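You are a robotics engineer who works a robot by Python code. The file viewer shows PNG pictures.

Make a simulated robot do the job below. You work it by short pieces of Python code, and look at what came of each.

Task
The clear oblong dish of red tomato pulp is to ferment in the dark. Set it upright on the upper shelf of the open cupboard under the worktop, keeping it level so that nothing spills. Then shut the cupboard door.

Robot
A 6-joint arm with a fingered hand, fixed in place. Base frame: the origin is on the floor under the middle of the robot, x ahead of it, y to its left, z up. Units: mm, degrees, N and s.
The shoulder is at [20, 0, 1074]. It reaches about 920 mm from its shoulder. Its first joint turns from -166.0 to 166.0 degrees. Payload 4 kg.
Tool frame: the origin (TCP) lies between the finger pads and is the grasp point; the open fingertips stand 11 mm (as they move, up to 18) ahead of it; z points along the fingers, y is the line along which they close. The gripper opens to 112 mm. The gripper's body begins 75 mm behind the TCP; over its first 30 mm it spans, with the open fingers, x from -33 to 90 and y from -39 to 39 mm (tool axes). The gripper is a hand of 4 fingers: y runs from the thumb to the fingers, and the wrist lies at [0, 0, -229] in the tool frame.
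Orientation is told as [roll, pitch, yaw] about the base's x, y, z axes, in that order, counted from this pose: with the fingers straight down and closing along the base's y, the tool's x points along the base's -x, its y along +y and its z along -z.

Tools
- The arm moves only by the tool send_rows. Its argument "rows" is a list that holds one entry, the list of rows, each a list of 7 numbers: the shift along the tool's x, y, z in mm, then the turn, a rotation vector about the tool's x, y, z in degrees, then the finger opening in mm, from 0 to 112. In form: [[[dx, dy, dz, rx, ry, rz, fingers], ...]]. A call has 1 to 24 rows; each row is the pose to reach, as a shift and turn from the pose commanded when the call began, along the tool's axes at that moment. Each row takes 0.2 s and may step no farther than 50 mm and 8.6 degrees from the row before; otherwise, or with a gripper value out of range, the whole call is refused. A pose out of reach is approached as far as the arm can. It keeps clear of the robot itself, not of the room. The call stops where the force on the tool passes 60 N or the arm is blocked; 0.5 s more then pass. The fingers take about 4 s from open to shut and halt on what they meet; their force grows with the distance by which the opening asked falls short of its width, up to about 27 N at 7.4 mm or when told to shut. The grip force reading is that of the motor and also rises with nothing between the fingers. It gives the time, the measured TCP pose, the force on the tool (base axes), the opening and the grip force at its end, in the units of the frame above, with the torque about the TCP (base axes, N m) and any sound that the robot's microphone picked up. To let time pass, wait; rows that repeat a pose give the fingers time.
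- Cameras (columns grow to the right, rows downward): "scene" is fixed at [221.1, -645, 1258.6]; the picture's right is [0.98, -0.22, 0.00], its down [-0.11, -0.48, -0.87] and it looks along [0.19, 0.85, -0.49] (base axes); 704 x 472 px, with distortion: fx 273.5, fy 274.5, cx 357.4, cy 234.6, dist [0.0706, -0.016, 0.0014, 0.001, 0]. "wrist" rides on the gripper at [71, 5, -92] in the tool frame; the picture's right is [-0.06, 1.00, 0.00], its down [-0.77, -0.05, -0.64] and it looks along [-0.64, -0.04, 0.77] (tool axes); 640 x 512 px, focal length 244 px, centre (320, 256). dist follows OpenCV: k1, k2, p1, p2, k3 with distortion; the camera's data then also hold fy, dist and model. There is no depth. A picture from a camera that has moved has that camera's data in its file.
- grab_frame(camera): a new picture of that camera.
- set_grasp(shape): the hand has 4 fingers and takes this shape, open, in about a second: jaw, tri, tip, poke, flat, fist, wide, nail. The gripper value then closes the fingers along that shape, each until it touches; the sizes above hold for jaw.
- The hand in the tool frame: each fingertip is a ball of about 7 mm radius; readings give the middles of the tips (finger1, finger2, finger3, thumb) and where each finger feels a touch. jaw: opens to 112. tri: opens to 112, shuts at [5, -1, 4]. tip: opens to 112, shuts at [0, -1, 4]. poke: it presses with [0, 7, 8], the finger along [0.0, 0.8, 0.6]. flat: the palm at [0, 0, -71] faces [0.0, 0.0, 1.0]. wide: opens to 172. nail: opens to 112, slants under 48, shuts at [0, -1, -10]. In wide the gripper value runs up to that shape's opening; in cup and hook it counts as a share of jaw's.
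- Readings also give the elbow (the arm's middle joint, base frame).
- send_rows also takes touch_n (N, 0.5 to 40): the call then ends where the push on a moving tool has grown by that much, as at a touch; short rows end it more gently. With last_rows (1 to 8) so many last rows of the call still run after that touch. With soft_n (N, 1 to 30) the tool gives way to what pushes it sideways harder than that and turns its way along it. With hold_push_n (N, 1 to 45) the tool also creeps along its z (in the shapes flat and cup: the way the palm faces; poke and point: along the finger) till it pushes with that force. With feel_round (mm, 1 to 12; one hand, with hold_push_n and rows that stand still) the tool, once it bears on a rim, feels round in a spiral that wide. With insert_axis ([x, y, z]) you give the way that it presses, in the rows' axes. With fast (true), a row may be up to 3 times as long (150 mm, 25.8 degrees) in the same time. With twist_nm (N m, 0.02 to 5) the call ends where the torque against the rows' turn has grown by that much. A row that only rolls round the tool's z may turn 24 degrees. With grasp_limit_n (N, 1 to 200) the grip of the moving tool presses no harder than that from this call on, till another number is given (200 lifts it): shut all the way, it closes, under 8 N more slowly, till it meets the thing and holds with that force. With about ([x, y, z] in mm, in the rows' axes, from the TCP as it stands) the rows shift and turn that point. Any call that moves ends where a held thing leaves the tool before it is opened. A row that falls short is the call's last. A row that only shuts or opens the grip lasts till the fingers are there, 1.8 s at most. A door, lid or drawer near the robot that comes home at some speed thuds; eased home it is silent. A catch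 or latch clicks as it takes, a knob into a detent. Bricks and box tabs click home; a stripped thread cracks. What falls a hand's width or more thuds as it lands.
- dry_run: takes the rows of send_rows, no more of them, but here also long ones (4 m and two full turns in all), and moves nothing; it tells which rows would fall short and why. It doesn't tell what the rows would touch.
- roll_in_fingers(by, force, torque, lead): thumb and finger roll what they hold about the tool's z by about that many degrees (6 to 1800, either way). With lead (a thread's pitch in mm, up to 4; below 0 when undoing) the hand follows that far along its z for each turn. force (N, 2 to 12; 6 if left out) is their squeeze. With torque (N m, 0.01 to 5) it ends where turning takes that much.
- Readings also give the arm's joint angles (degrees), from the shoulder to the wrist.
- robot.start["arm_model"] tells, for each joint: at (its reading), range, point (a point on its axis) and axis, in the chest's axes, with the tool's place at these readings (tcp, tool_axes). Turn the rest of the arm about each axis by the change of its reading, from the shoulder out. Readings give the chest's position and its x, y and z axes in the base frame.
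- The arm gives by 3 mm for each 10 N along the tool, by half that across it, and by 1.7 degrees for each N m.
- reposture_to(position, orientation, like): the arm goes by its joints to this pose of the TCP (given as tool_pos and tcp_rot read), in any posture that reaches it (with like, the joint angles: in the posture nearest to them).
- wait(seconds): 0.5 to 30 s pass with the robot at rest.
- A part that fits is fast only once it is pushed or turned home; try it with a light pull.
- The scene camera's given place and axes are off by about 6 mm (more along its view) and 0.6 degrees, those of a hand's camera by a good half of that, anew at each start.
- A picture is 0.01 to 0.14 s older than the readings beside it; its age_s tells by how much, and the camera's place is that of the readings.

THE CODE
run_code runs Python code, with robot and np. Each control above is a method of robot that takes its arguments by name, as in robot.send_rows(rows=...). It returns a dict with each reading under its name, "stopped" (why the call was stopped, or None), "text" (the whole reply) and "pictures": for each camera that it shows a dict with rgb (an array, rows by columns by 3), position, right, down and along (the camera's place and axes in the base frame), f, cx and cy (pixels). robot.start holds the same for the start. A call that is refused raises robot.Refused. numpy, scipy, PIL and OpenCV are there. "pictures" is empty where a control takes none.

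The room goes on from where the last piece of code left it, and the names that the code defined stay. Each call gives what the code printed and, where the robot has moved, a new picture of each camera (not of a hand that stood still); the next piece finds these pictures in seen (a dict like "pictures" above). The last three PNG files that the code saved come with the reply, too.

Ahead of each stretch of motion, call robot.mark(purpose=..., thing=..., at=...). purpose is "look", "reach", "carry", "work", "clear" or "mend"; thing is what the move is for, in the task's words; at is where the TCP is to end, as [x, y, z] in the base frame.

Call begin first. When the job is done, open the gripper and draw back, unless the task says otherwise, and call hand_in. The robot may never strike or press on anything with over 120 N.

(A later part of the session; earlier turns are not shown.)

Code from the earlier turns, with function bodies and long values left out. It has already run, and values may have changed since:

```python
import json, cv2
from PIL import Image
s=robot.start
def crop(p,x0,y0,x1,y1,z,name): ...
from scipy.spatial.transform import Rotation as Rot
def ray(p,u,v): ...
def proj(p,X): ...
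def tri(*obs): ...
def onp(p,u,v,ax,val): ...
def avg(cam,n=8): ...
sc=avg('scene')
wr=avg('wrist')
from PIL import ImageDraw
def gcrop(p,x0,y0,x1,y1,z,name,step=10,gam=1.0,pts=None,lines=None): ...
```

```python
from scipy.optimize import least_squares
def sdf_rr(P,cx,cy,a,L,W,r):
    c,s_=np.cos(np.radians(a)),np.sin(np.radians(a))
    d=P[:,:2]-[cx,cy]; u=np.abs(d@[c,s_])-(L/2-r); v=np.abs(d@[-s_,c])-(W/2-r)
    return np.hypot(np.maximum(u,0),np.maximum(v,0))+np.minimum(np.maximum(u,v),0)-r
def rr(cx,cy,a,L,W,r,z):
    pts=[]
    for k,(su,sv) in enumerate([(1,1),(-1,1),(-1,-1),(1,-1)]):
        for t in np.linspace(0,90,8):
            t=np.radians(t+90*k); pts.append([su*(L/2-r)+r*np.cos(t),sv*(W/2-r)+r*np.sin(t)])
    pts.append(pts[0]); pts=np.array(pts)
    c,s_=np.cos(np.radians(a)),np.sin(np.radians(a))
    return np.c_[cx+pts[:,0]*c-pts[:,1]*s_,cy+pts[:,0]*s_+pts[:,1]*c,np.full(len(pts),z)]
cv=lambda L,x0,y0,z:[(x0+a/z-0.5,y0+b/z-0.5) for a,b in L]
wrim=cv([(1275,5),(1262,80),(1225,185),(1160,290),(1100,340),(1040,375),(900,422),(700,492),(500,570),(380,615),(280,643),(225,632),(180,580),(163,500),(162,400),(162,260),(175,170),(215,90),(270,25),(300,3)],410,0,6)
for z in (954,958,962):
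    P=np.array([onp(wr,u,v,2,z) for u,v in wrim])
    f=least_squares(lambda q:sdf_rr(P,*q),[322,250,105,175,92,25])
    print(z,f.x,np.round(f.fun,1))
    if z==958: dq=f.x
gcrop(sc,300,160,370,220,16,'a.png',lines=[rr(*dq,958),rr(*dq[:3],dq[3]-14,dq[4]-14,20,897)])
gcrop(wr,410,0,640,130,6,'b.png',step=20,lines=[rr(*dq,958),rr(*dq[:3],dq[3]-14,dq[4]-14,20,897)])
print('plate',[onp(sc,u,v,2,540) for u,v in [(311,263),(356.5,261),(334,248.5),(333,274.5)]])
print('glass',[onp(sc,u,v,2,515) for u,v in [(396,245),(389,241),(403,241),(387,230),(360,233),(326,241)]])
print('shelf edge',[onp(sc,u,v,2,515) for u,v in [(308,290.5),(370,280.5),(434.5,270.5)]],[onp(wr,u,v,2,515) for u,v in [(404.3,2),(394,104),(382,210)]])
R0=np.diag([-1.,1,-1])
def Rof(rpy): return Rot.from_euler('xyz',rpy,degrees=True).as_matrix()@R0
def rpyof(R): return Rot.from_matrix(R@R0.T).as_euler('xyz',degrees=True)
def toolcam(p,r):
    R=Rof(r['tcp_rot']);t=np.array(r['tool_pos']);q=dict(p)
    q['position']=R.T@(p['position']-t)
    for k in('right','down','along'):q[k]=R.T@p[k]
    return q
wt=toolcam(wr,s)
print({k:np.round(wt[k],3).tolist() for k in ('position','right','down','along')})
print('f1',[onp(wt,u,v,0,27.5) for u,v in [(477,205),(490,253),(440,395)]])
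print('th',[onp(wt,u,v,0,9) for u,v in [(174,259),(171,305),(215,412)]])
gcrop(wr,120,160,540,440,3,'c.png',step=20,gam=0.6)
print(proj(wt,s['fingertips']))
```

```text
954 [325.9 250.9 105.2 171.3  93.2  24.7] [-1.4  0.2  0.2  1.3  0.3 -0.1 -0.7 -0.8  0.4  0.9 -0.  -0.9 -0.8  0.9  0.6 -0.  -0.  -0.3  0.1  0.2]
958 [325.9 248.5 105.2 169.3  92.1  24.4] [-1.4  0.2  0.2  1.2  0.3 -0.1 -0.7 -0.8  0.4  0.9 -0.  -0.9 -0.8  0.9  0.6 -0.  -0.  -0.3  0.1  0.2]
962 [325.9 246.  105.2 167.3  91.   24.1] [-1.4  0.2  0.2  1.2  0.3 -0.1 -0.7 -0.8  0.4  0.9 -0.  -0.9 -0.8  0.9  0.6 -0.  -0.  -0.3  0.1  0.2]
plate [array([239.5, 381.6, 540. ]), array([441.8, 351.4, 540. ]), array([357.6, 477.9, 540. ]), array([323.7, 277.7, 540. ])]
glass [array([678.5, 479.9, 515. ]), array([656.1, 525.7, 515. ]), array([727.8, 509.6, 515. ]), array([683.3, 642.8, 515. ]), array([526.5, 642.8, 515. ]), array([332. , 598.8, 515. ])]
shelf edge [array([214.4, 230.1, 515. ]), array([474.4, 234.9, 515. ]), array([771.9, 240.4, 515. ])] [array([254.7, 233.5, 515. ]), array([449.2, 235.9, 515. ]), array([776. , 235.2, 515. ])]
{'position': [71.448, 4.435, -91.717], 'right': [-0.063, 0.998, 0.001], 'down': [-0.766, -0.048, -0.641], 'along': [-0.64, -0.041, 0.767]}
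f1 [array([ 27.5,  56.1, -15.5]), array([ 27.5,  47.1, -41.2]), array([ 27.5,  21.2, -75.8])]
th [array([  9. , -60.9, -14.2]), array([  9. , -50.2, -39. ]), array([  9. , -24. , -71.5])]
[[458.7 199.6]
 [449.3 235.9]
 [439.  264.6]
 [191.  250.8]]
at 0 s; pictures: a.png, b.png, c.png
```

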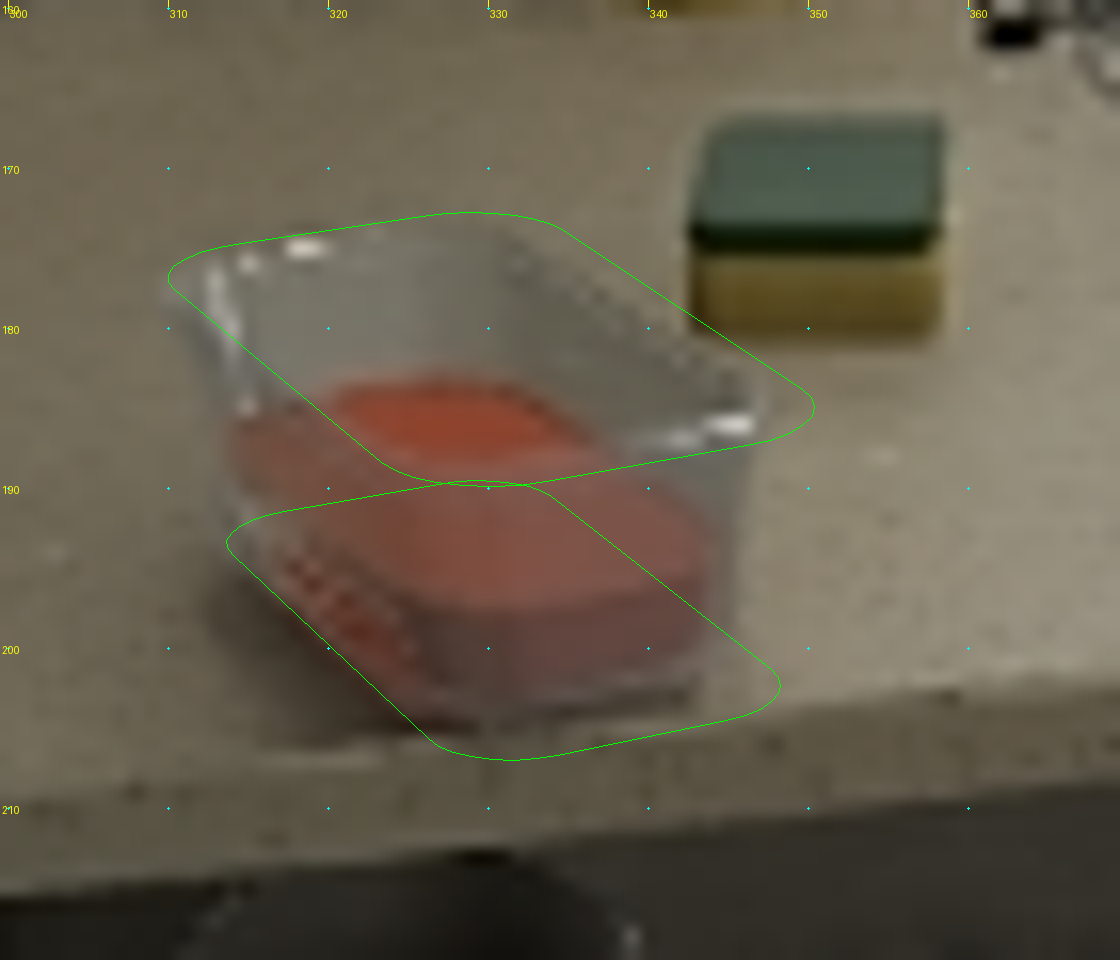

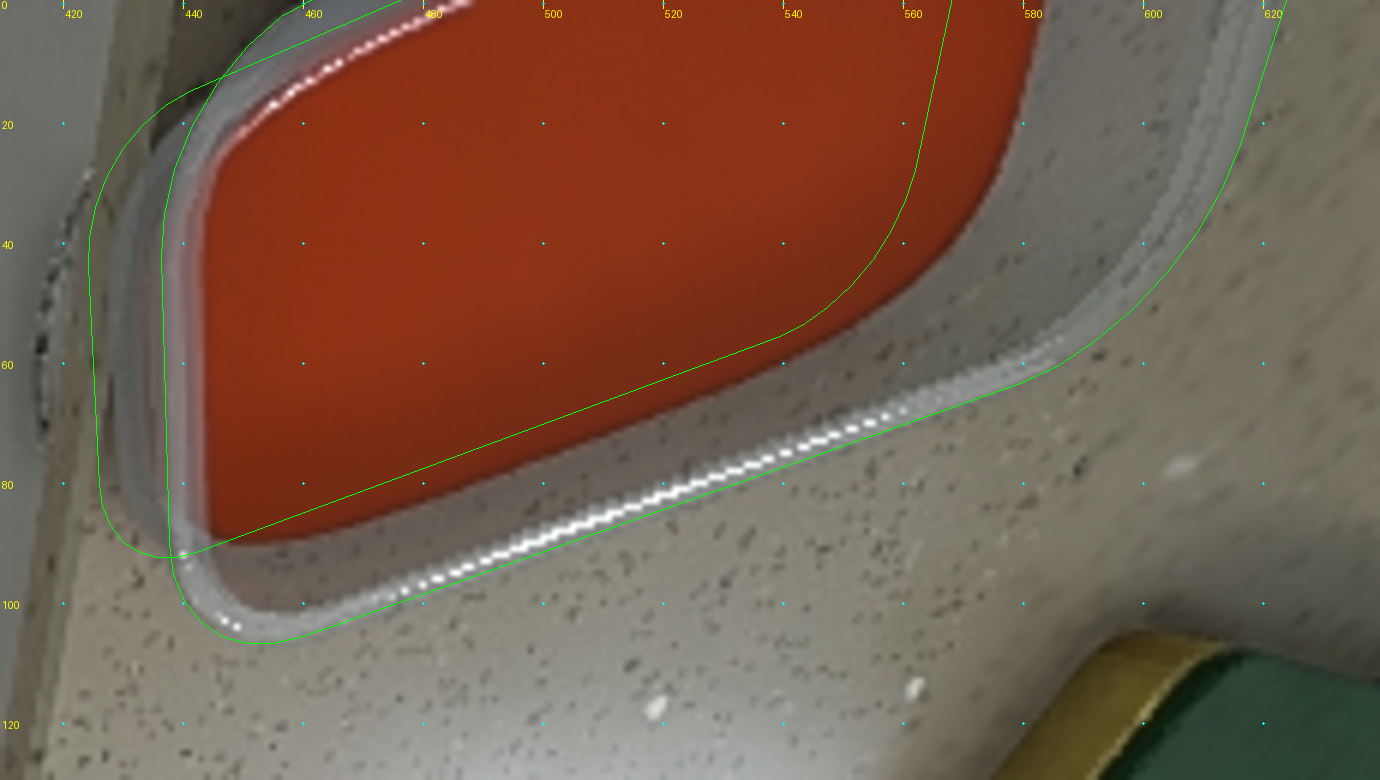

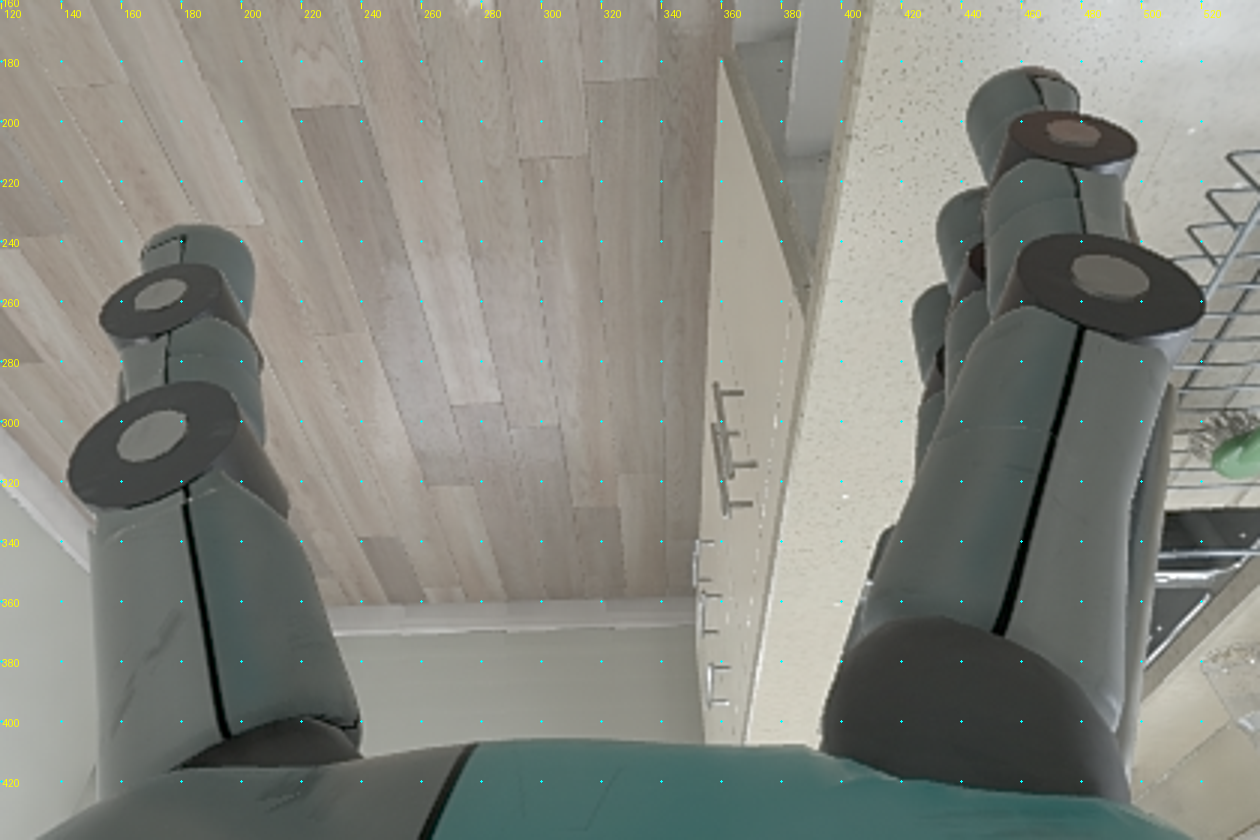

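```python
am=s['arm_model']; CH=np.array([0.6,-0.2,1074.5])
AT=np.array(am['at']);PT=np.array(am['point']);AX=np.array(am['axis']);RG=np.array(am['range'])
IDX=[0,1,3,4,5,6]
def rotm(a,t):
    a=a/np.linalg.norm(a);K=np.array([[0,-a[2],a[1]],[a[2],0,-a[0]],[-a[1],a[0],0]]);return np.eye(3)+np.sin(t)*K+(1-np.cos(t))*K@K
def fk(q):
    R=np.eye(3);t=np.zeros(3);pts=[]
    for i in range(7):
        pts.append(R@PT[i]+t+CH)
        if i==2: continue
        Ri=rotm(AX[i],np.radians(q[i]-AT[i]))
        t=t+R@(PT[i]-Ri@PT[i]);R=R@Ri
    return R@np.array(am['tcp'])+t+CH, R@np.array(am['tool_axes']).T, np.array(pts)
def ik(p,R,q0):
    def res(x):
        q=np.zeros(7);q[IDX]=x;a,B,_=fk(q)
        return np.r_[a-p,300*Rot.from_matrix(B@R.T).as_rotvec()]
    x0=np.clip(np.array(q0,float)[IDX],RG[IDX,0]+.01,RG[IDX,1]-.01)
    f=least_squares(res,x0,bounds=(RG[IDX,0],RG[IDX,1]),max_nfev=60)
    q=np.zeros(7);q[IDX]=f.x;return q,np.linalg.norm(f.fun)
def Raz(az,th,roll=0):
    a,t=np.radians([az,th]);z=np.array([np.cos(t)*np.cos(a),np.cos(t)*np.sin(a),-np.sin(t)])
    x=np.array([np.sin(t)*np.cos(a),np.sin(t)*np.sin(a),np.cos(t)]);R=np.c_[x,np.cross(z,x),z]
    return R@rotm(np.array([0,0,1.]),np.radians(roll))
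BOX={'top':([178,177,867],[2500,800,898]),'rail':([195,218,845],[800,800,870]),'right':([777,218,100],[800,800,870]),'next':([797,198,100],[2000,800,870]),'left':([195,218,100],[220,800,870]),'shelf':([215,235,497],[780,780,516]),'door':([140,-385,130],[215,200,866])}
def dbox(P,b):
    lo,hi=np.array(b[0]),np.array(b[1]);d=np.maximum(lo-P,P-hi)
    return np.linalg.norm(np.maximum(d,0),axis=1)+np.minimum(d.max(1),0)
def seg(a,b,n=15): return np.linspace(a,b,n)
def clear(q,boxes=None):
    p,R,pts=fk(q);out={}
    L={'upper':seg(pts[1],pts[3]),'fore':seg(pts[3],pts[4]),'w':seg(pts[4],pts[5]),'hand':seg(pts[5],p-75*R[:,2]),'cam':np.array([p+R@[75,5,-100]])}
    for k,P in L.items():
        out[k]=min((round(float(dbox(P,b).min())),n) for n,b in (boxes or BOX).items())
    return out
print('hand box',[onp(sc,u,v,1,36) for u,v in [(390,64),(390,47),(321.5,52),(330,62),(330,40),(350,60),(381,60),(351,28),(380,28),(350,8),(382,8)]])
for th in (35,45,55,65):
    for q0 in ([-20,20,0,120,0,0,0],[-20,30,0,120,40,-40,60],[-20,30,0,120,-40,40,-60],[-20,30,0,120,40,40,60]):
        q,e=ik(np.array([326,248,944.]),Raz(105,th),q0)
        print('pick',th,q,round(e,1))
for th in (35,45,55):
  for az in (50,70,90):
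    for P in ([540,335,562],[600,335,562]):
        q,e=ik(np.array(P,float),Raz(az,th),[-20,90,0,60,30,0,0])
        print(th,az,P,q,round(e,1),clear(q))
```

```text
hand box [array([ 447.4,   36. , 1278.9]), array([ 445.3,   36. , 1308.4]), array([ 299.4,   36. , 1298.2]), array([ 315.9,   36. , 1281.7]), array([ 317.9,   36. , 1317.9]), array([ 358.5,   36. , 1285.6]), array([ 426.6,   36. , 1286. ]), array([ 361.3,   36. , 1337.7]), array([ 421.7,   36. , 1339. ]), array([ 359.7,   36. , 1367.5]), array([ 424.3,   36. , 1369.6])]
pick 35 [ -0.5  42.2   0.  131.6 -55.4  15.4  -3.2] 0.0
pick 35 [ -0.5  42.2   0.  131.6 -55.4  15.4  -3.2] 0.0
pick 35 [ -0.5  42.2   0.  131.6 -55.4  15.4  -3.2] 0.0
pick 35 [ -0.5  42.2   0.  131.6 -55.4  15.4  -3.2] 0.0
pick 45 [ -5.8  35.8   0.  131.5 -46.4  15.4   2.7] 0.0
pick 45 [ -5.8  35.8   0.  131.5 -46.4  15.4   2.7] 0.0
pick 45 [ -5.8  35.8   0.  131.5 -46.4  15.4   2.7] 0.0
pick 45 [ -5.8  35.8   0.  131.5 -46.4  15.4   2.7] 0.0
pick 55 [-12.3  30.6   0.  130.6 -36.8  16.9   8.9] 0.0
pick 55 [-12.3  30.6   0.  130.6 -36.8  16.9   8.9] 0.0
pick 55 [-12.3  30.6   0.  130.6 -36.8  16.9   8.9] 0.0
pick 55 [-12.3  30.6   0.  130.6 -36.8  16.9   8.9] 0.0
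pick 65 [-19.6  27.    0.  128.9 -26.6  19.8  14.7] 0.0
pick 65 [-19.6  27.    0.  128.9 -26.6  19.8  14.7] 0.0
pick 65 [-19.6  27.    0.  128.9 -26.6  19.8  14.7] 0.0
pick 65 [-19.6  27.    0.  128.9 -26.6  19.8  14.7] 0.0
35 50 [540, 335, 562] [-20.2  98.8   0.   76.1 -32.7 -41.1  48.9] 0.0 {'upper': (93, 'top'), 'fore': (37, 'top'), 'w': (110, 'rail'), 'hand': (89, 'shelf'), 'cam': (164, 'rail')}
35 50 [600, 335, 562] [-18.2 101.6   0.   61.  -29.7 -29.5  54.7] 0.0 {'upper': (87, 'top'), 'fore': (45, 'top'), 'w': (112, 'rail'), 'hand': (89, 'shelf'), 'cam': (164, 'rail')}
35 70 [540, 335, 562] [-12.6 102.9   0.   62.  -45.9 -16.   32.2] 0.0 {'upper': (110, 'top'), 'fore': (87, 'top'), 'w': (143, 'top'), 'hand': (89, 'shelf'), 'cam': (164, 'rail')}
35 70 [600, 335, 562] [-11.4 110.1   0.   36.7 -44.4  -2.4  44.4] 0.0 {'upper': (103, 'door'), 'fore': (99, 'top'), 'w': (149, 'top'), 'hand': (89, 'shelf'), 'cam': (164, 'rail')}
35 90 [540, 335, 562] [ -8.9 118.    0.   18.3 -58.1  17.7  41.4] 0.5 {'upper': (65, 'door'), 'fore': (126, 'top'), 'w': (167, 'rail'), 'hand': (89, 'shelf'), 'cam': (164, 'rail')}
35 90 [600, 335, 562] [ -8.9 116.1   0.   16.8 -54.5  18.   43.1] 37.9 {'upper': (75, 'door'), 'fore': (121, 'top'), 'w': (148, 'rail'), 'hand': (106, 'shelf'), 'cam': (148, 'rail')}
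45 50 [540, 335, 562] [-23.4  93.9   0.   77.7 -21.8 -31.5  58.7] 0.0 {'upper': (116, 'top'), 'fore': (6, 'top'), 'w': (63, 'rail'), 'hand': (99, 'shelf'), 'cam': (159, 'rail')}
45 50 [600, 335, 562] [-20.8  97.3   0.   62.1 -21.4 -19.2  61.1] 0.0 {'upper': (99, 'top'), 'fore': (17, 'top'), 'w': (68, 'rail'), 'hand': (99, 'shelf'), 'cam': (159, 'rail')}
45 70 [540, 335, 562] [-16.3  97.2   0.   66.5 -35.6 -11.8  37.8] 0.0 {'upper': (115, 'top'), 'fore': (53, 'top'), 'w': (93, 'top'), 'hand': (99, 'shelf'), 'cam': (159, 'rail')}
45 70 [600, 335, 562] [-14.6 103.7   0.   44.1 -35.6   2.2  45.8] 0.0 {'upper': (97, 'top'), 'fore': (65, 'top'), 'w': (101, 'top'), 'hand': (99, 'shelf'), 'cam': (159, 'rail')}
45 90 [540, 335, 562] [-12.7 104.5   0.   43.8 -45.3  13.9  31.2] 0.0 {'upper': (106, 'top'), 'fore': (81, 'top'), 'w': (116, 'top'), 'hand': (99, 'shelf'), 'cam': (159, 'rail')}
45 90 [600, 335, 562] [-11.6 113.4   0.   17.1 -47.8  25.2  43.5] 24.1 {'upper': (86, 'door'), 'fore': (97, 'top'), 'w': (118, 'rail'), 'hand': (109, 'shelf'), 'cam': (150, 'rail')}
55 50 [540, 335, 562] [-26.1  90.8   0.   75.7 -14.2 -18.6  65.5] 0.0 {'upper': (134, 'top'), 'fore': (-15, 'top'), 'w': (24, 'rail'), 'hand': (96, 'rail'), 'cam': (158, 'rail')}
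55 50 [600, 335, 562] [-23.3  95.2   0.   58.9 -15.   -5.9  66. ] 0.0 {'upper': (107, 'top'), 'fore': (-8, 'top'), 'w': (32, 'rail'), 'hand': (96, 'rail'), 'cam': (158, 'rail')}
55 70 [540, 335, 562] [-20.3  93.5   0.   67.1 -26.   -4.4  43.9] 0.0 {'upper': (124, 'top'), 'fore': (16, 'top'), 'w': (52, 'top'), 'hand': (96, 'rail'), 'cam': (158, 'rail')}
55 70 [600, 335, 562] [-18.1 100.4   0.   44.7 -27.3  10.4  49. ] 0.0 {'upper': (93, 'top'), 'fore': (29, 'top'), 'w': (62, 'top'), 'hand': (96, 'rail'), 'cam': (158, 'rail')}
55 90 [540, 335, 562] [-16.9  98.8   0.   50.7 -34.8  15.8  31. ] 0.0 {'upper': (105, 'top'), 'fore': (39, 'top'), 'w': (68, 'top'), 'hand': (97, 'rail'), 'cam': (158, 'rail')}
55 90 [600, 335, 562] [-15.  111.1   0.   16.9 -40.   32.7  43.5] 15.0 {'upper': (87, 'top'), 'fore': (64, 'top'), 'w': (83, 'top'), 'hand': (91, 'rail'), 'cam': (153, 'rail')}
at 0 s; pictures: none, as the robot has not moved
```

```python
from scipy.spatial.transform import Slerp
from scipy.interpolate import CubicSpline
last=s
def pose(): return np.array(last['tool_pos'],float),Rof(last['tcp_rot'])
def mkrows(poses,g):
    p0,R0_=pose();g=np.broadcast_to(g,(len(poses),))
    return [[*map(float,R0_.T@(p-p0)),*map(float,Rot.from_matrix(R0_.T@R).as_rotvec(degrees=True)),float(gi)] for (p,R),gi in zip(poses,g)]
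def steps(poses):
    P=[pose()]+list(poses)
    return max(np.linalg.norm(b[0]-a[0]) for a,b in zip(P,P[1:])),max(np.degrees(Rot.from_matrix(a[1].T@b[1]).magnitude()) for a,b in zip(P,P[1:]))
def send(poses,g,**kw):
    global last
    last=robot.send_rows(rows=[mkrows(poses,g)],**kw);print(last['text']);return last
ease=lambda t:t*t*(3-2*t)
def bez(C,t):
    C=[np.array(c,float) for c in C]
    while len(C)>1:C=[a*(1-t)+b*t for a,b in zip(C,C[1:])]
    return C[0]
def path(ctrl,R1,n,e=ease):
    p0,Ra=pose();sl=Slerp([0,1],Rot.from_matrix([Ra,R1]))
    return [(bez([p0]+list(ctrl),e(t)),sl(e(t)).as_matrix()) for t in np.arange(1,n+1)/n]
def check(poses,q=None,boxes=None,every=1):
    q=np.array(last['joint angles']) if q is None else q
    for i,(p,R) in enumerate(poses):
        q,e=ik(p,R,q)
        if i%every==0 or i==len(poses)-1: print(i,p,q,round(e,1),clear(q,boxes))
    return q
TH=44
Rg=Raz(105.2,TH);Pg=np.array([325,251,941.])
Ppre=Pg-55*Rg[:,2]+[0,0,35]
ps=path([[385,110,1150],Ppre],Rg,16)
print(steps(ps));check(ps,every=3)
print(robot.dry_run(rows=[mkrows(ps,112)])['text'])
for th in (42,44,46):
  for az in (85,90,95):
    for P in ([545,338,560],[535,330,560]):
        q,e=ik(np.array(P,float),Raz(az,th),[-20,90,0,60,-30,0,0])
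        print(th,az,P,q,round(e,1),clear(q))
```

```text
(np.float64(26.06048673782537), np.float64(8.015315597297926))
0 [ 398.1   38.1 1198.7] [ -5.1   6.1   0.   96.5  -2.2  77.7 -81.9] 0.0 {'upper': (240, 'door'), 'fore': (567, 'top'), 'w': (548, 'top'), 'hand': (401, 'top'), 'cam': (423, 'top')}
3 [ 393.3   60.1 1182.1] [ -0.3   9.9   0.   95.6 -28.4  78.7 -50.9] 0.0 {'upper': (240, 'door'), 'fore': (557, 'top'), 'w': (529, 'top'), 'hand': (379, 'top'), 'cam': (406, 'top')}
6 [ 381.5  101.1 1145.1] [  3.2  16.3   0.   98.  -54.3  71.7 -13.1] 0.0 {'upper': (240, 'door'), 'fore': (520, 'top'), 'w': (482, 'top'), 'hand': (332, 'top'), 'cam': (371, 'top')}
9 [ 363.2  150.7 1091.5] [  3.1  19.8   0.  110.  -54.9  55.5   1.4] 0.0 {'upper': (240, 'door'), 'fore': (459, 'top'), 'w': (409, 'top'), 'hand': (264, 'top'), 'cam': (319, 'top')}
12 [ 344.2  194.1 1038.5] [  2.   24.    0.  122.8 -52.2  37.3   6.9] 0.0 {'upper': (240, 'door'), 'fore': (397, 'top'), 'w': (335, 'top'), 'hand': (198, 'top'), 'cam': (265, 'top')}
15 [ 335.4  212.8 1014.2] [  1.1  26.9   0.  128.3 -51.7  28.3   8.2] 0.0 {'upper': (240, 'door'), 'fore': (368, 'top'), 'w': (301, 'top'), 'hand': (169, 'top'), 'cam': (240, 'top')}
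every row is in reach
fingertips at the last pose, as now bent (base frame): [[390.0, 244.0, 1024.0], [394.0, 232.0, 1010.0], [397.0, 219.0, 997.0], [272.0, 197.0, 1012.0]]
42 85 [545, 338, 560] [-12.4 105.1   0.   45.6 -45.7   7.7  32.9] 0.0 {'upper': (106, 'top'), 'fore': (86, 'top'), 'w': (127, 'top'), 'hand': (94, 'shelf'), 'cam': (162, 'rail')}
42 85 [535, 330, 560] [-11.8 103.3   0.   51.4 -45.6   5.3  29.6] 0.0 {'upper': (114, 'top'), 'fore': (89, 'top'), 'w': (129, 'top'), 'hand': (94, 'shelf'), 'cam': (162, 'rail')}
42 90 [545, 338, 560] [-11.7 109.1   0.   34.6 -49.2  16.   34.8] 0.0 {'upper': (106, 'top'), 'fore': (94, 'top'), 'w': (134, 'top'), 'hand': (94, 'shelf'), 'cam': (162, 'rail')}
42 90 [535, 330, 560] [-11.1 106.1   0.   43.1 -48.4  12.6  30.2] 0.0 {'upper': (112, 'top'), 'fore': (96, 'top'), 'w': (135, 'top'), 'hand': (94, 'shelf'), 'cam': (162, 'rail')}
42 95 [545, 338, 560] [-11.1 115.4   0.   18.2 -54.3  25.3  40.3] 5.3 {'upper': (77, 'door'), 'fore': (107, 'top'), 'w': (138, 'rail'), 'hand': (97, 'shelf'), 'cam': (160, 'rail')}
42 95 [535, 330, 560] [-10.5 111.6   0.   28.5 -52.9  22.   34.5] 0.0 {'upper': (96, 'door'), 'fore': (105, 'top'), 'w': (143, 'rail'), 'hand': (94, 'shelf'), 'cam': (162, 'rail')}
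44 85 [545, 338, 560] [-13.2 103.7   0.   47.4 -43.7   8.   32.8] 0.0 {'upper': (105, 'top'), 'fore': (78, 'top'), 'w': (116, 'top'), 'hand': (96, 'shelf'), 'cam': (162, 'rail')}
44 85 [535, 330, 560] [-12.6 102.    0.   53.  -43.6   5.5  29.7] 0.0 {'upper': (113, 'top'), 'fore': (82, 'top'), 'w': (119, 'top'), 'hand': (96, 'shelf'), 'cam': (162, 'rail')}
44 90 [545, 338, 560] [-12.4 107.1   0.   38.  -46.9  15.7  33.7] 0.0 {'upper': (103, 'top'), 'fore': (86, 'top'), 'w': (123, 'top'), 'hand': (96, 'shelf'), 'cam': (162, 'rail')}
44 90 [535, 330, 560] [-11.9 104.5   0.   45.5 -46.2  12.6  29.7] 0.0 {'upper': (110, 'top'), 'fore': (88, 'top'), 'w': (124, 'top'), 'hand': (96, 'shelf'), 'cam': (162, 'rail')}
44 95 [545, 338, 560] [-11.7 114.8   0.   18.2 -52.9  26.7  40.5] 2.3 {'upper': (79, 'door'), 'fore': (101, 'top'), 'w': (132, 'rail'), 'hand': (97, 'shelf'), 'cam': (161, 'rail')}
44 95 [535, 330, 560] [-11.3 108.7   0.   34.2 -49.9  20.9  32. ] 0.0 {'upper': (109, 'door'), 'fore': (96, 'top'), 'w': (132, 'top'), 'hand': (96, 'shelf'), 'cam': (162, 'rail')}
46 85 [545, 338, 560] [-13.9 102.5   0.   49.  -41.6   8.4  32.9] 0.0 {'upper': (104, 'top'), 'fore': (70, 'top'), 'w': (106, 'top'), 'hand': (98, 'shelf'), 'cam': (161, 'rail')}
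46 85 [535, 330, 560] [-13.4 100.8   0.   54.4 -41.5   5.9  30. ] 0.0 {'upper': (113, 'top'), 'fore': (74, 'top'), 'w': (109, 'top'), 'hand': (98, 'shelf'), 'cam': (161, 'rail')}
46 90 [545, 338, 560] [-13.2 105.5   0.   40.6 -44.6  15.7  33. ] 0.0 {'upper': (101, 'top'), 'fore': (77, 'top'), 'w': (113, 'top'), 'hand': (98, 'shelf'), 'cam': (161, 'rail')}
46 90 [535, 330, 560] [-12.7 103.1   0.   47.6 -44.   12.7  29.4] 0.0 {'upper': (109, 'top'), 'fore': (80, 'top'), 'w': (114, 'top'), 'hand': (98, 'shelf'), 'cam': (161, 'rail')}
46 95 [545, 338, 560] [-12.4 112.3   0.   22.9 -50.2  26.3  38.3] 0.0 {'upper': (91, 'door'), 'fore': (91, 'top'), 'w': (124, 'rail'), 'hand': (98, 'shelf'), 'cam': (161, 'rail')}
46 95 [535, 330, 560] [-12.1 106.6   0.   38.  -47.3  20.3  30.5] 0.0 {'upper': (106, 'top'), 'fore': (87, 'top'), 'w': (120, 'top'), 'hand': (98, 'shelf'), 'cam': (161, 'rail')}
at 0 s; pictures: scene, wrist
```

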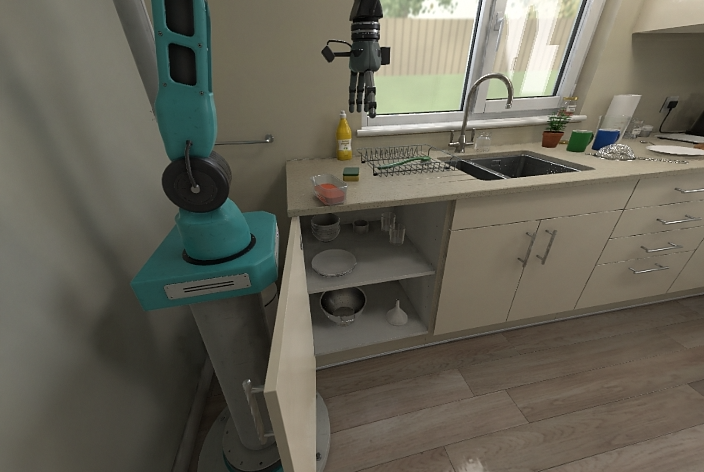

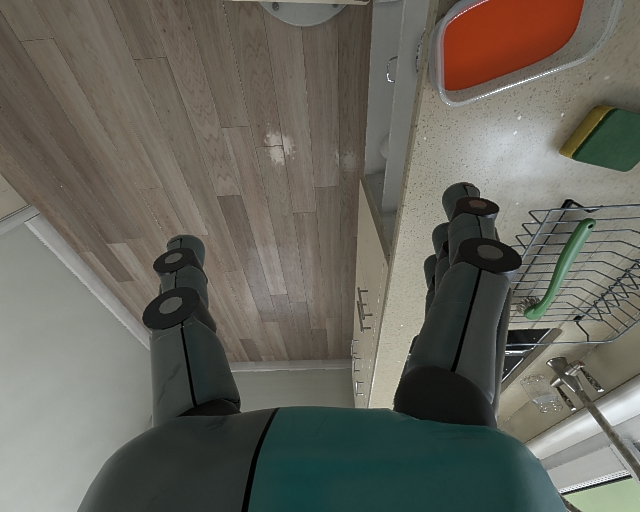

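```python
robot.mark(purpose="reach",thing="clear oblong dish of red tomato pulp",at=Pg.tolist())
last=robot.set_grasp(shape='wide');print(last['text'])
ps=path([[385,110,1150],Ppre],Rg,16)
r1=send(ps,145)
w1=avg('wrist',4);s1=avg('scene',6)
gcrop(w1,100,60,540,440,3,'a.png',step=20,lines=[rr(*dq,958)])
```

```text
t: 0.9
tool_pos: [398.4, 36.4, 1199.8]
tcp_rot: [0.1, -0.1, -0.1]
contact_force: [-0.7, 0.5, 0.3]
torque: [0.01, -0.01, -0.03]
opening: 170.5
gripper_force: 0.2
shape: wide
fingertips: [[18.3, 91.6, -16.7], [0.1, 91.8, -16.8], [-18.7, 91.1, -16.5], [0.2, -91.6, -17.9]]
joint angles: [-5.3, 6.0, 0.0, 96.4, -0.3, 77.6, -84.4]
elbow: [95.2, 9.4, 1455.6]
chest position: [0.6, -0.2, 1074.5]
chest axes: [[1.0, 0.0, 0.0], [0.0, 1.0, 0.0], [0.0, 0.0, 1.0]]
t: 4.6
tool_pos: [335.0, 211.8, 1014.2]
tcp_rot: [-0.1, 46.0, -75.0]
contact_force: [-0.4, -0.3, -0.7]
torque: [0.02, -0.01, 0.01]
opening: 145.8
gripper_force: 0.1
shape: wide
fingertips: [[18.4, 78.9, -6.0], [0.2, 79.1, -6.4], [-18.4, 78.7, -5.6], [0.2, -80.5, -7.8]]
joint angles: [1.3, 26.8, 0.0, 128.3, -51.7, 28.5, 8.2]
elbow: [227.1, -5.3, 1402.3]
joints allow a turn about the tool's z of: [160.0, -180.0]
chest position: [0.5, -0.2, 1074.5]
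chest axes: [[1.0, 0.0, 0.0001], [0.0, 1.0, 0.0], [-0.0001, 0.0, 1.0]]
at 5 s; pictures: scene, wrist, a.png
```

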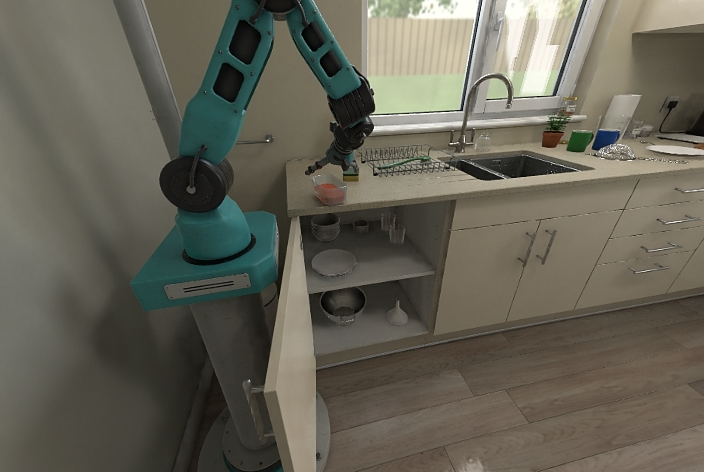

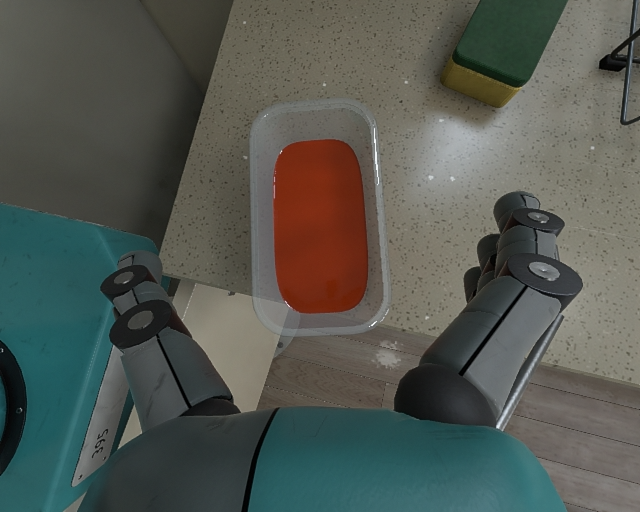

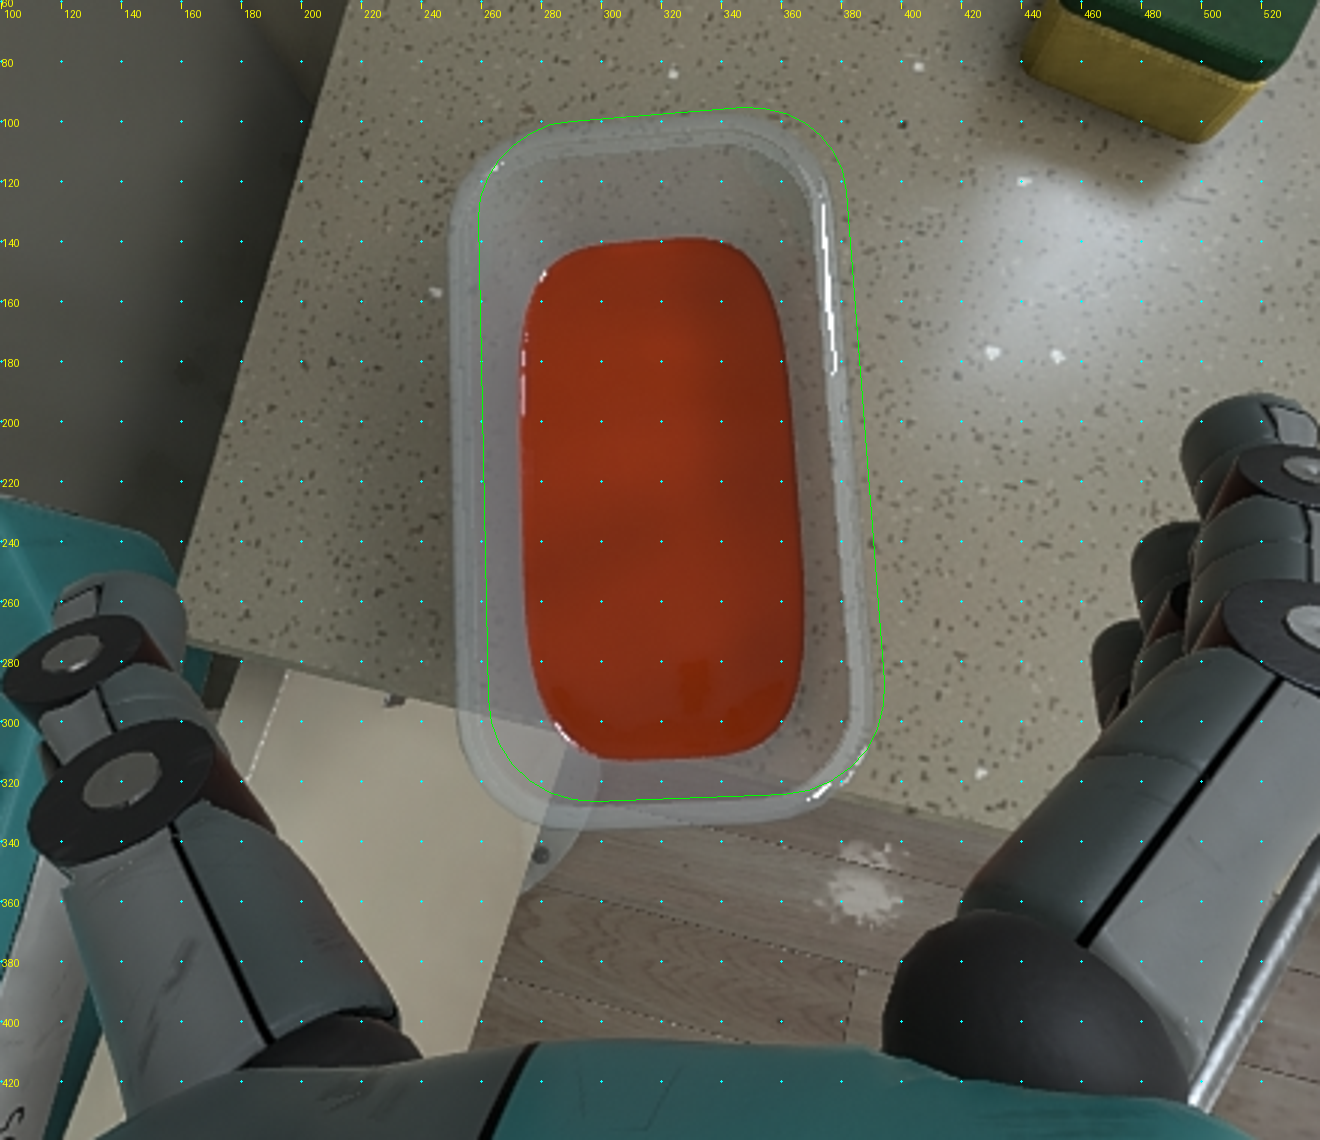

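```python
def refine(p,u,v,r=3):
    g=p['rgb'].mean(2);u0,v0=int(round(u)),int(round(v));w=g[v0-r:v0+r+1,u0-r:u0+r+1];w=np.maximum(w-(np.median(w)+w.max())/2,0)
    vv,uu=np.mgrid[v0-r:v0+r+1,u0-r:u0+r+1];return (w*uu).sum()/w.sum(),(w*vv).sum()/w.sum()
A=[(519,117.5),(515,132.5),(562,114),(606.5,77),(424.5,138)];B=[(430.3,177),(452,178),(441,120),(405.7,81.5),(426.3,317)]
A=[refine(wr,*a) for a in A];B=[refine(w1,*b) for b in B]
for a,b in zip(A,B):print(tri((wr,*a),(w1,*b)))
wrim1=cv([(447,240),(450,450),(455,680),(465,755),(500,806),(550,826),(660,826),(790,818),(840,795),(868,740),(868,670),(853,470),(836,230),(825,165),(790,125),(740,114),(640,119),(540,129),(490,152),(460,190)],100,60,3)
def adj(p,d):
    q=dict(p);M=np.c_[p['right'],p['down'],p['along']];M2=M@Rot.from_rotvec(d[3:],degrees=True).as_matrix()
    q['position']=p['position']+M@d[:3];q['right'],q['down'],q['along']=M2.T;return q
wt1=toolcam(w1,r1)
def res(x):
    dw,ds,zt,ye,D,zr=x[:6],x[6:12],x[12],x[13],x[14:20],x[20]
    a,b,c=adj(wr,dw),adj(w1,dw),adj(sc,ds);r=[dw[:3]/2.2,dw[3:]/0.25,ds[:3]/5,ds[3:]/0.45]
    for u,v in zip(A,B): r.append((proj(a,onp(b,*v,2,zt))[0]-u)/0.6)
    r.append([(onp(a,u,v,2,zt)[1]-ye)/1.5 for u,v in [(438,0),(417,128),(398,245)]])
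    r.append([(onp(b,u,v,2,zt)[1]-ye)/1.5 for u,v in [(165,273),(250,293.5),(430,335),(630,383)]])
    r.append([(onp(c,u,v,2,zt)[1]-ye)/6 for u,v in [(287.5,210.5),(300,209.2),(368,202),(455,194.5)]])
    r.append((proj(c,onp(b,499,106.5,2,zt))[0]-[358.2,180.6])/0.8)
    r.append((proj(c,onp(b,440,81,2,zt))[0]-[342.6,180.4])/0.8)
    r.append(sdf_rr(np.array([onp(a,u,v,2,zr) for u,v in wrim[:13]]),*D)/1.5)
    r.append(sdf_rr(np.array([onp(b,u,v,2,zr) for u,v in wrim1]),*D)/0.8)
    X=x[21:24];r.append((proj(c,X)[0]-[434.5,270.5])/0.8);r.append((proj(a,X)[0]-[382,210.5])/1.0)
    r.append([(onp(c,u,v,2,X[2])[1]-X[1])/4 for u,v in [(308,290.5),(370,280.5)]]+[(onp(a,u,v,2,X[2])[1]-X[1])/2 for u,v in [(404.3,2),(394,104)]])
    return np.concatenate([np.ravel(k) for k in r])
f=least_squares(res,np.r_[np.zeros(12),897,177,dq,958,778,236,515]);x=f.x
sd=np.sqrt(np.diag(np.linalg.inv(f.jac.T@f.jac)))
print(np.round(x,2).tolist());print(sd);print(f.fun)
dw,ds,ZT,YE,D,ZR,SH=x[:6],x[6:12],x[12],x[13],x[14:20],x[20],x[21:24]
gcrop(adj(w1,dw),100,60,600,440,2.6,'a.png',step=20,lines=[rr(*D,ZR)],pts=[np.array(r1['tool_pos'])+Rof(r1['tcp_rot'])@t for t in r1['fingertips']])
gcrop(adj(sc,ds),300,160,370,220,12,'b.png',lines=[rr(*D,ZR)])
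gcrop(s1,230,0,400,220,6,'c.png',step=20,gam=0.7)
```

```text
(array([412.7, 310.2, 910.1]), [1.5, 1.5])
(array([432.7, 314.2, 908. ]), [1.6, 1.6])
(array([414.4, 372.8, 902.9]), [1.5, 1.5])
(array([368. , 359.7, 953.1]), [1.7, 1.7])
(array([430.2, 184.7, 912.8]), [1.4, 1.4])
[0.78, -0.71, -0.24, 0.28, -0.02, 0.04, 0.21, -6.63, 1.23, 0.31, 0.09, 0.4, 912.22, 172.4, 323.45, 242.2, 105.12, 162.11, 89.86, 23.59, 970.24, 763.39, 231.01, 534.12]
[1.4 1.2 1.9 0.2 0.1 0.2 4.3 4.  4.9 0.2 0.2 0.2 2.5 1.2 1.2 1.6 0.3 3.  1.8 1.3 3.5 4.9 2.9 6.3]
[ 0.4 -0.3 -0.1  1.1 -0.1  0.1  0.  -1.3  0.2  0.7  0.2  0.9  0.2 -0.1  0.1 -0.3 -0.4  0.1  0.3 -0.6 -0.   0.1 -0.3  0.4  1.6  0.2 -0.3 -0.1 -1.  -0.8 -0.6
  0.4 -1.1 -0.2  0.8  0.9  0.9 -0.9  0.1  0.   0.6 -0.  -0.3 -0.7 -0.8  0.   0.3 -0.1 -0.2  0.1  0.9  0.8  0.3 -0.7 -0.3 -0.4  0.2 -0.   0.9 -0.2 -0.4 -0.3
 -0.   0.4  1.1 -0.1  0.5 -0.2 -0.8 -0.7 -0.4  0.7 -0.   0.5 -0.5  0.1 -0.5  0.5]
at 5 s; pictures: a.png, b.png, c.png
```

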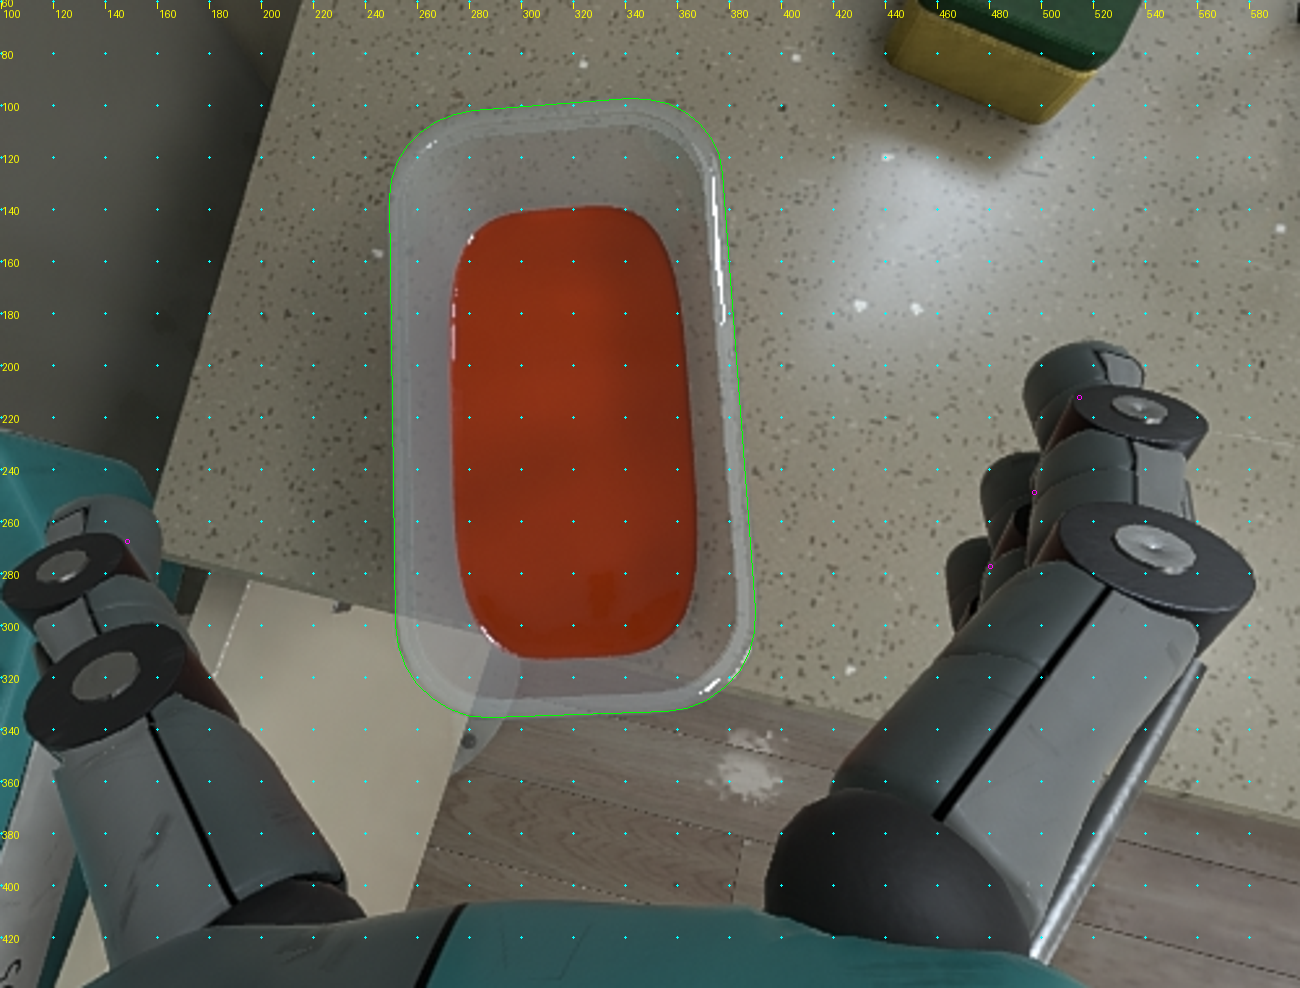

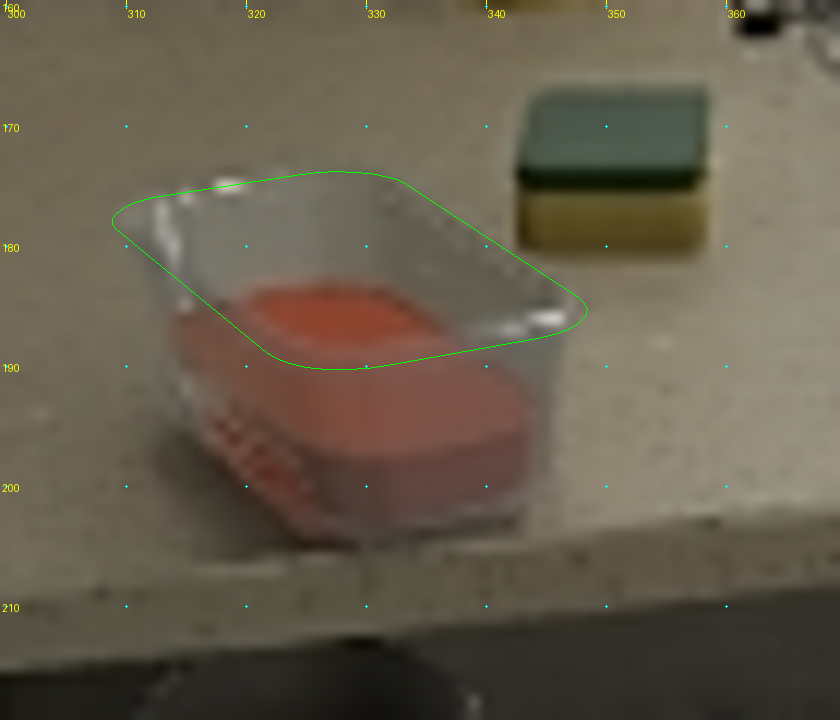

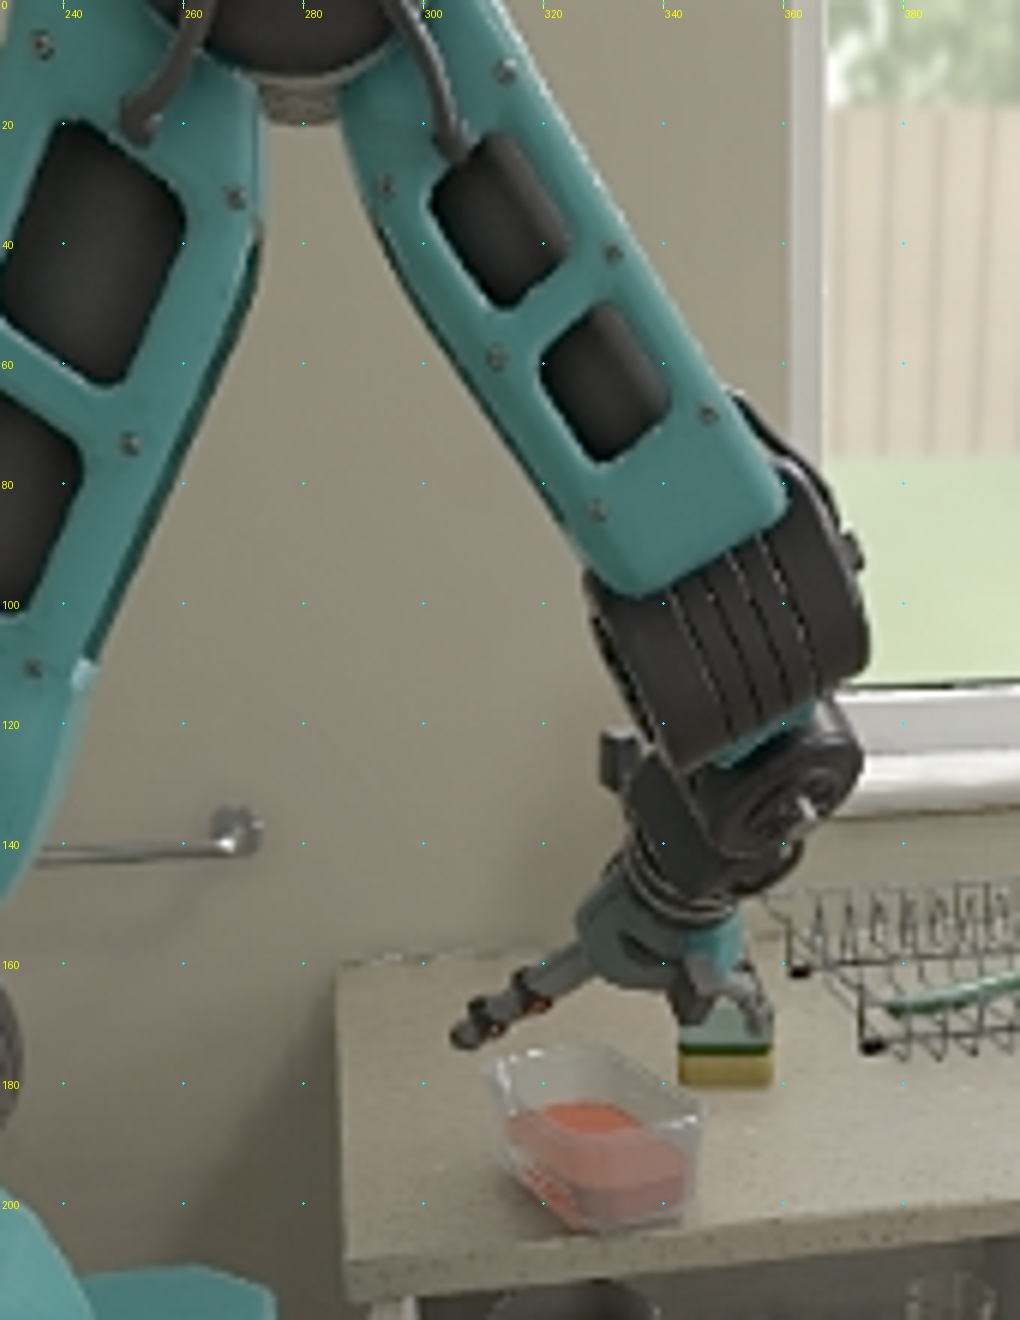

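```python
def warp(src,dst,z):
    vv,uu=np.mgrid[0:512,0:640].astype(float)
    d=dst['along']+((uu-dst['cx'])/dst['f'])[...,None]*dst['right']+((vv-dst['cy'])/dst['f'])[...,None]*dst['down']
    X=dst['position']+d*((z-dst['position'][2])/d[...,2])[...,None]
    m=proj(src,X.reshape(-1,3)).reshape(512,640,2).astype(np.float32)
    return m,X
def matches(src,dst,z,ok,blur=0.8,h=9,sr=5,thr=0.75,st=14):
    m,X=warp(src,dst,z);g=src['rgb'].mean(2).astype(np.float32)
    if blur:g=cv2.GaussianBlur(g,(0,0),blur)
    W=cv2.remap(g,m[...,0],m[...,1],cv2.INTER_LINEAR);G=dst['rgb'].mean(2).astype(np.float32)
    hp=lambda a:a-cv2.GaussianBlur(a,(0,0),3);W,G=hp(W),hp(G);out=[]
    for v in range(h+sr,512-h-sr,st):
        for u in range(h+sr,640-h-sr,st):
            if not ok(X[v,u]) or not(15<m[v,u,0]<625 and 15<m[v,u,1]<497):continue
            c=cv2.matchTemplate(G[v-h-sr:v+h+sr+1,u-h-sr:u+h+sr+1],W[v-h:v+h+1,u-h:u+h+1],cv2.TM_CCOEFF_NORMED)
            j,i=np.unravel_index(c.argmax(),c.shape)
            if c[j,i]<thr or i in(0,2*sr) or j in (0,2*sr):continue
            H=-np.array([[c[j,i+1]-2*c[j,i]+c[j,i-1],(c[j+1,i+1]+c[j-1,i-1]-c[j+1,i-1]-c[j-1,i+1])/4],[0,c[j+1,i]-2*c[j,i]+c[j-1,i]]]);H[1,0]=H[0,1]
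            if np.linalg.eigvalsh(H)[0]<0.12:continue
            o=np.linalg.solve(H,[(c[j,i+1]-c[j,i-1])/2,(c[j+1,i]-c[j-1,i])/2])
            out.append(((u+i-sr+o[0],v+j-sr+o[1]),tuple(m[v,u])))
    return out
M1=matches(adj(w1,dw),adj(wr,dw),910,lambda X:X[1]>185 and X[0]>400 and X[1]<380,thr=0.7)
M0=matches(adj(w1,dw),adj(wr,dw),0,lambda X:X[1]<150 and X[0]>250,blur=0,thr=0.6,st=10)
print(len(M1),len(M0))
print([round(tri((wr,*a),(w1,*b))[0][2]) for a,b in M1])
gcrop(adj(sc,ds),335,70,395,125,14,'a.png',step=10,gam=0.6,pts=[np.array(s['tool_pos'])+Rof(s['tcp_rot'])@t for t in s['fingertips']])
gcrop(adj(s1,ds),295,145,370,190,14,'b.png',step=10,gam=0.6,pts=[np.array(r1['tool_pos'])+Rof(r1['tcp_rot'])@t for t in r1['fingertips']])
```

```text
23 52
[912, 912, 911, 911, 909, 906, 901, 913, 912, 912, 912, 910, 910, 908, 906, 910, 909, 908, 906, 903, 904, 900, 907]
at 5 s; pictures: a.png, b.png
```

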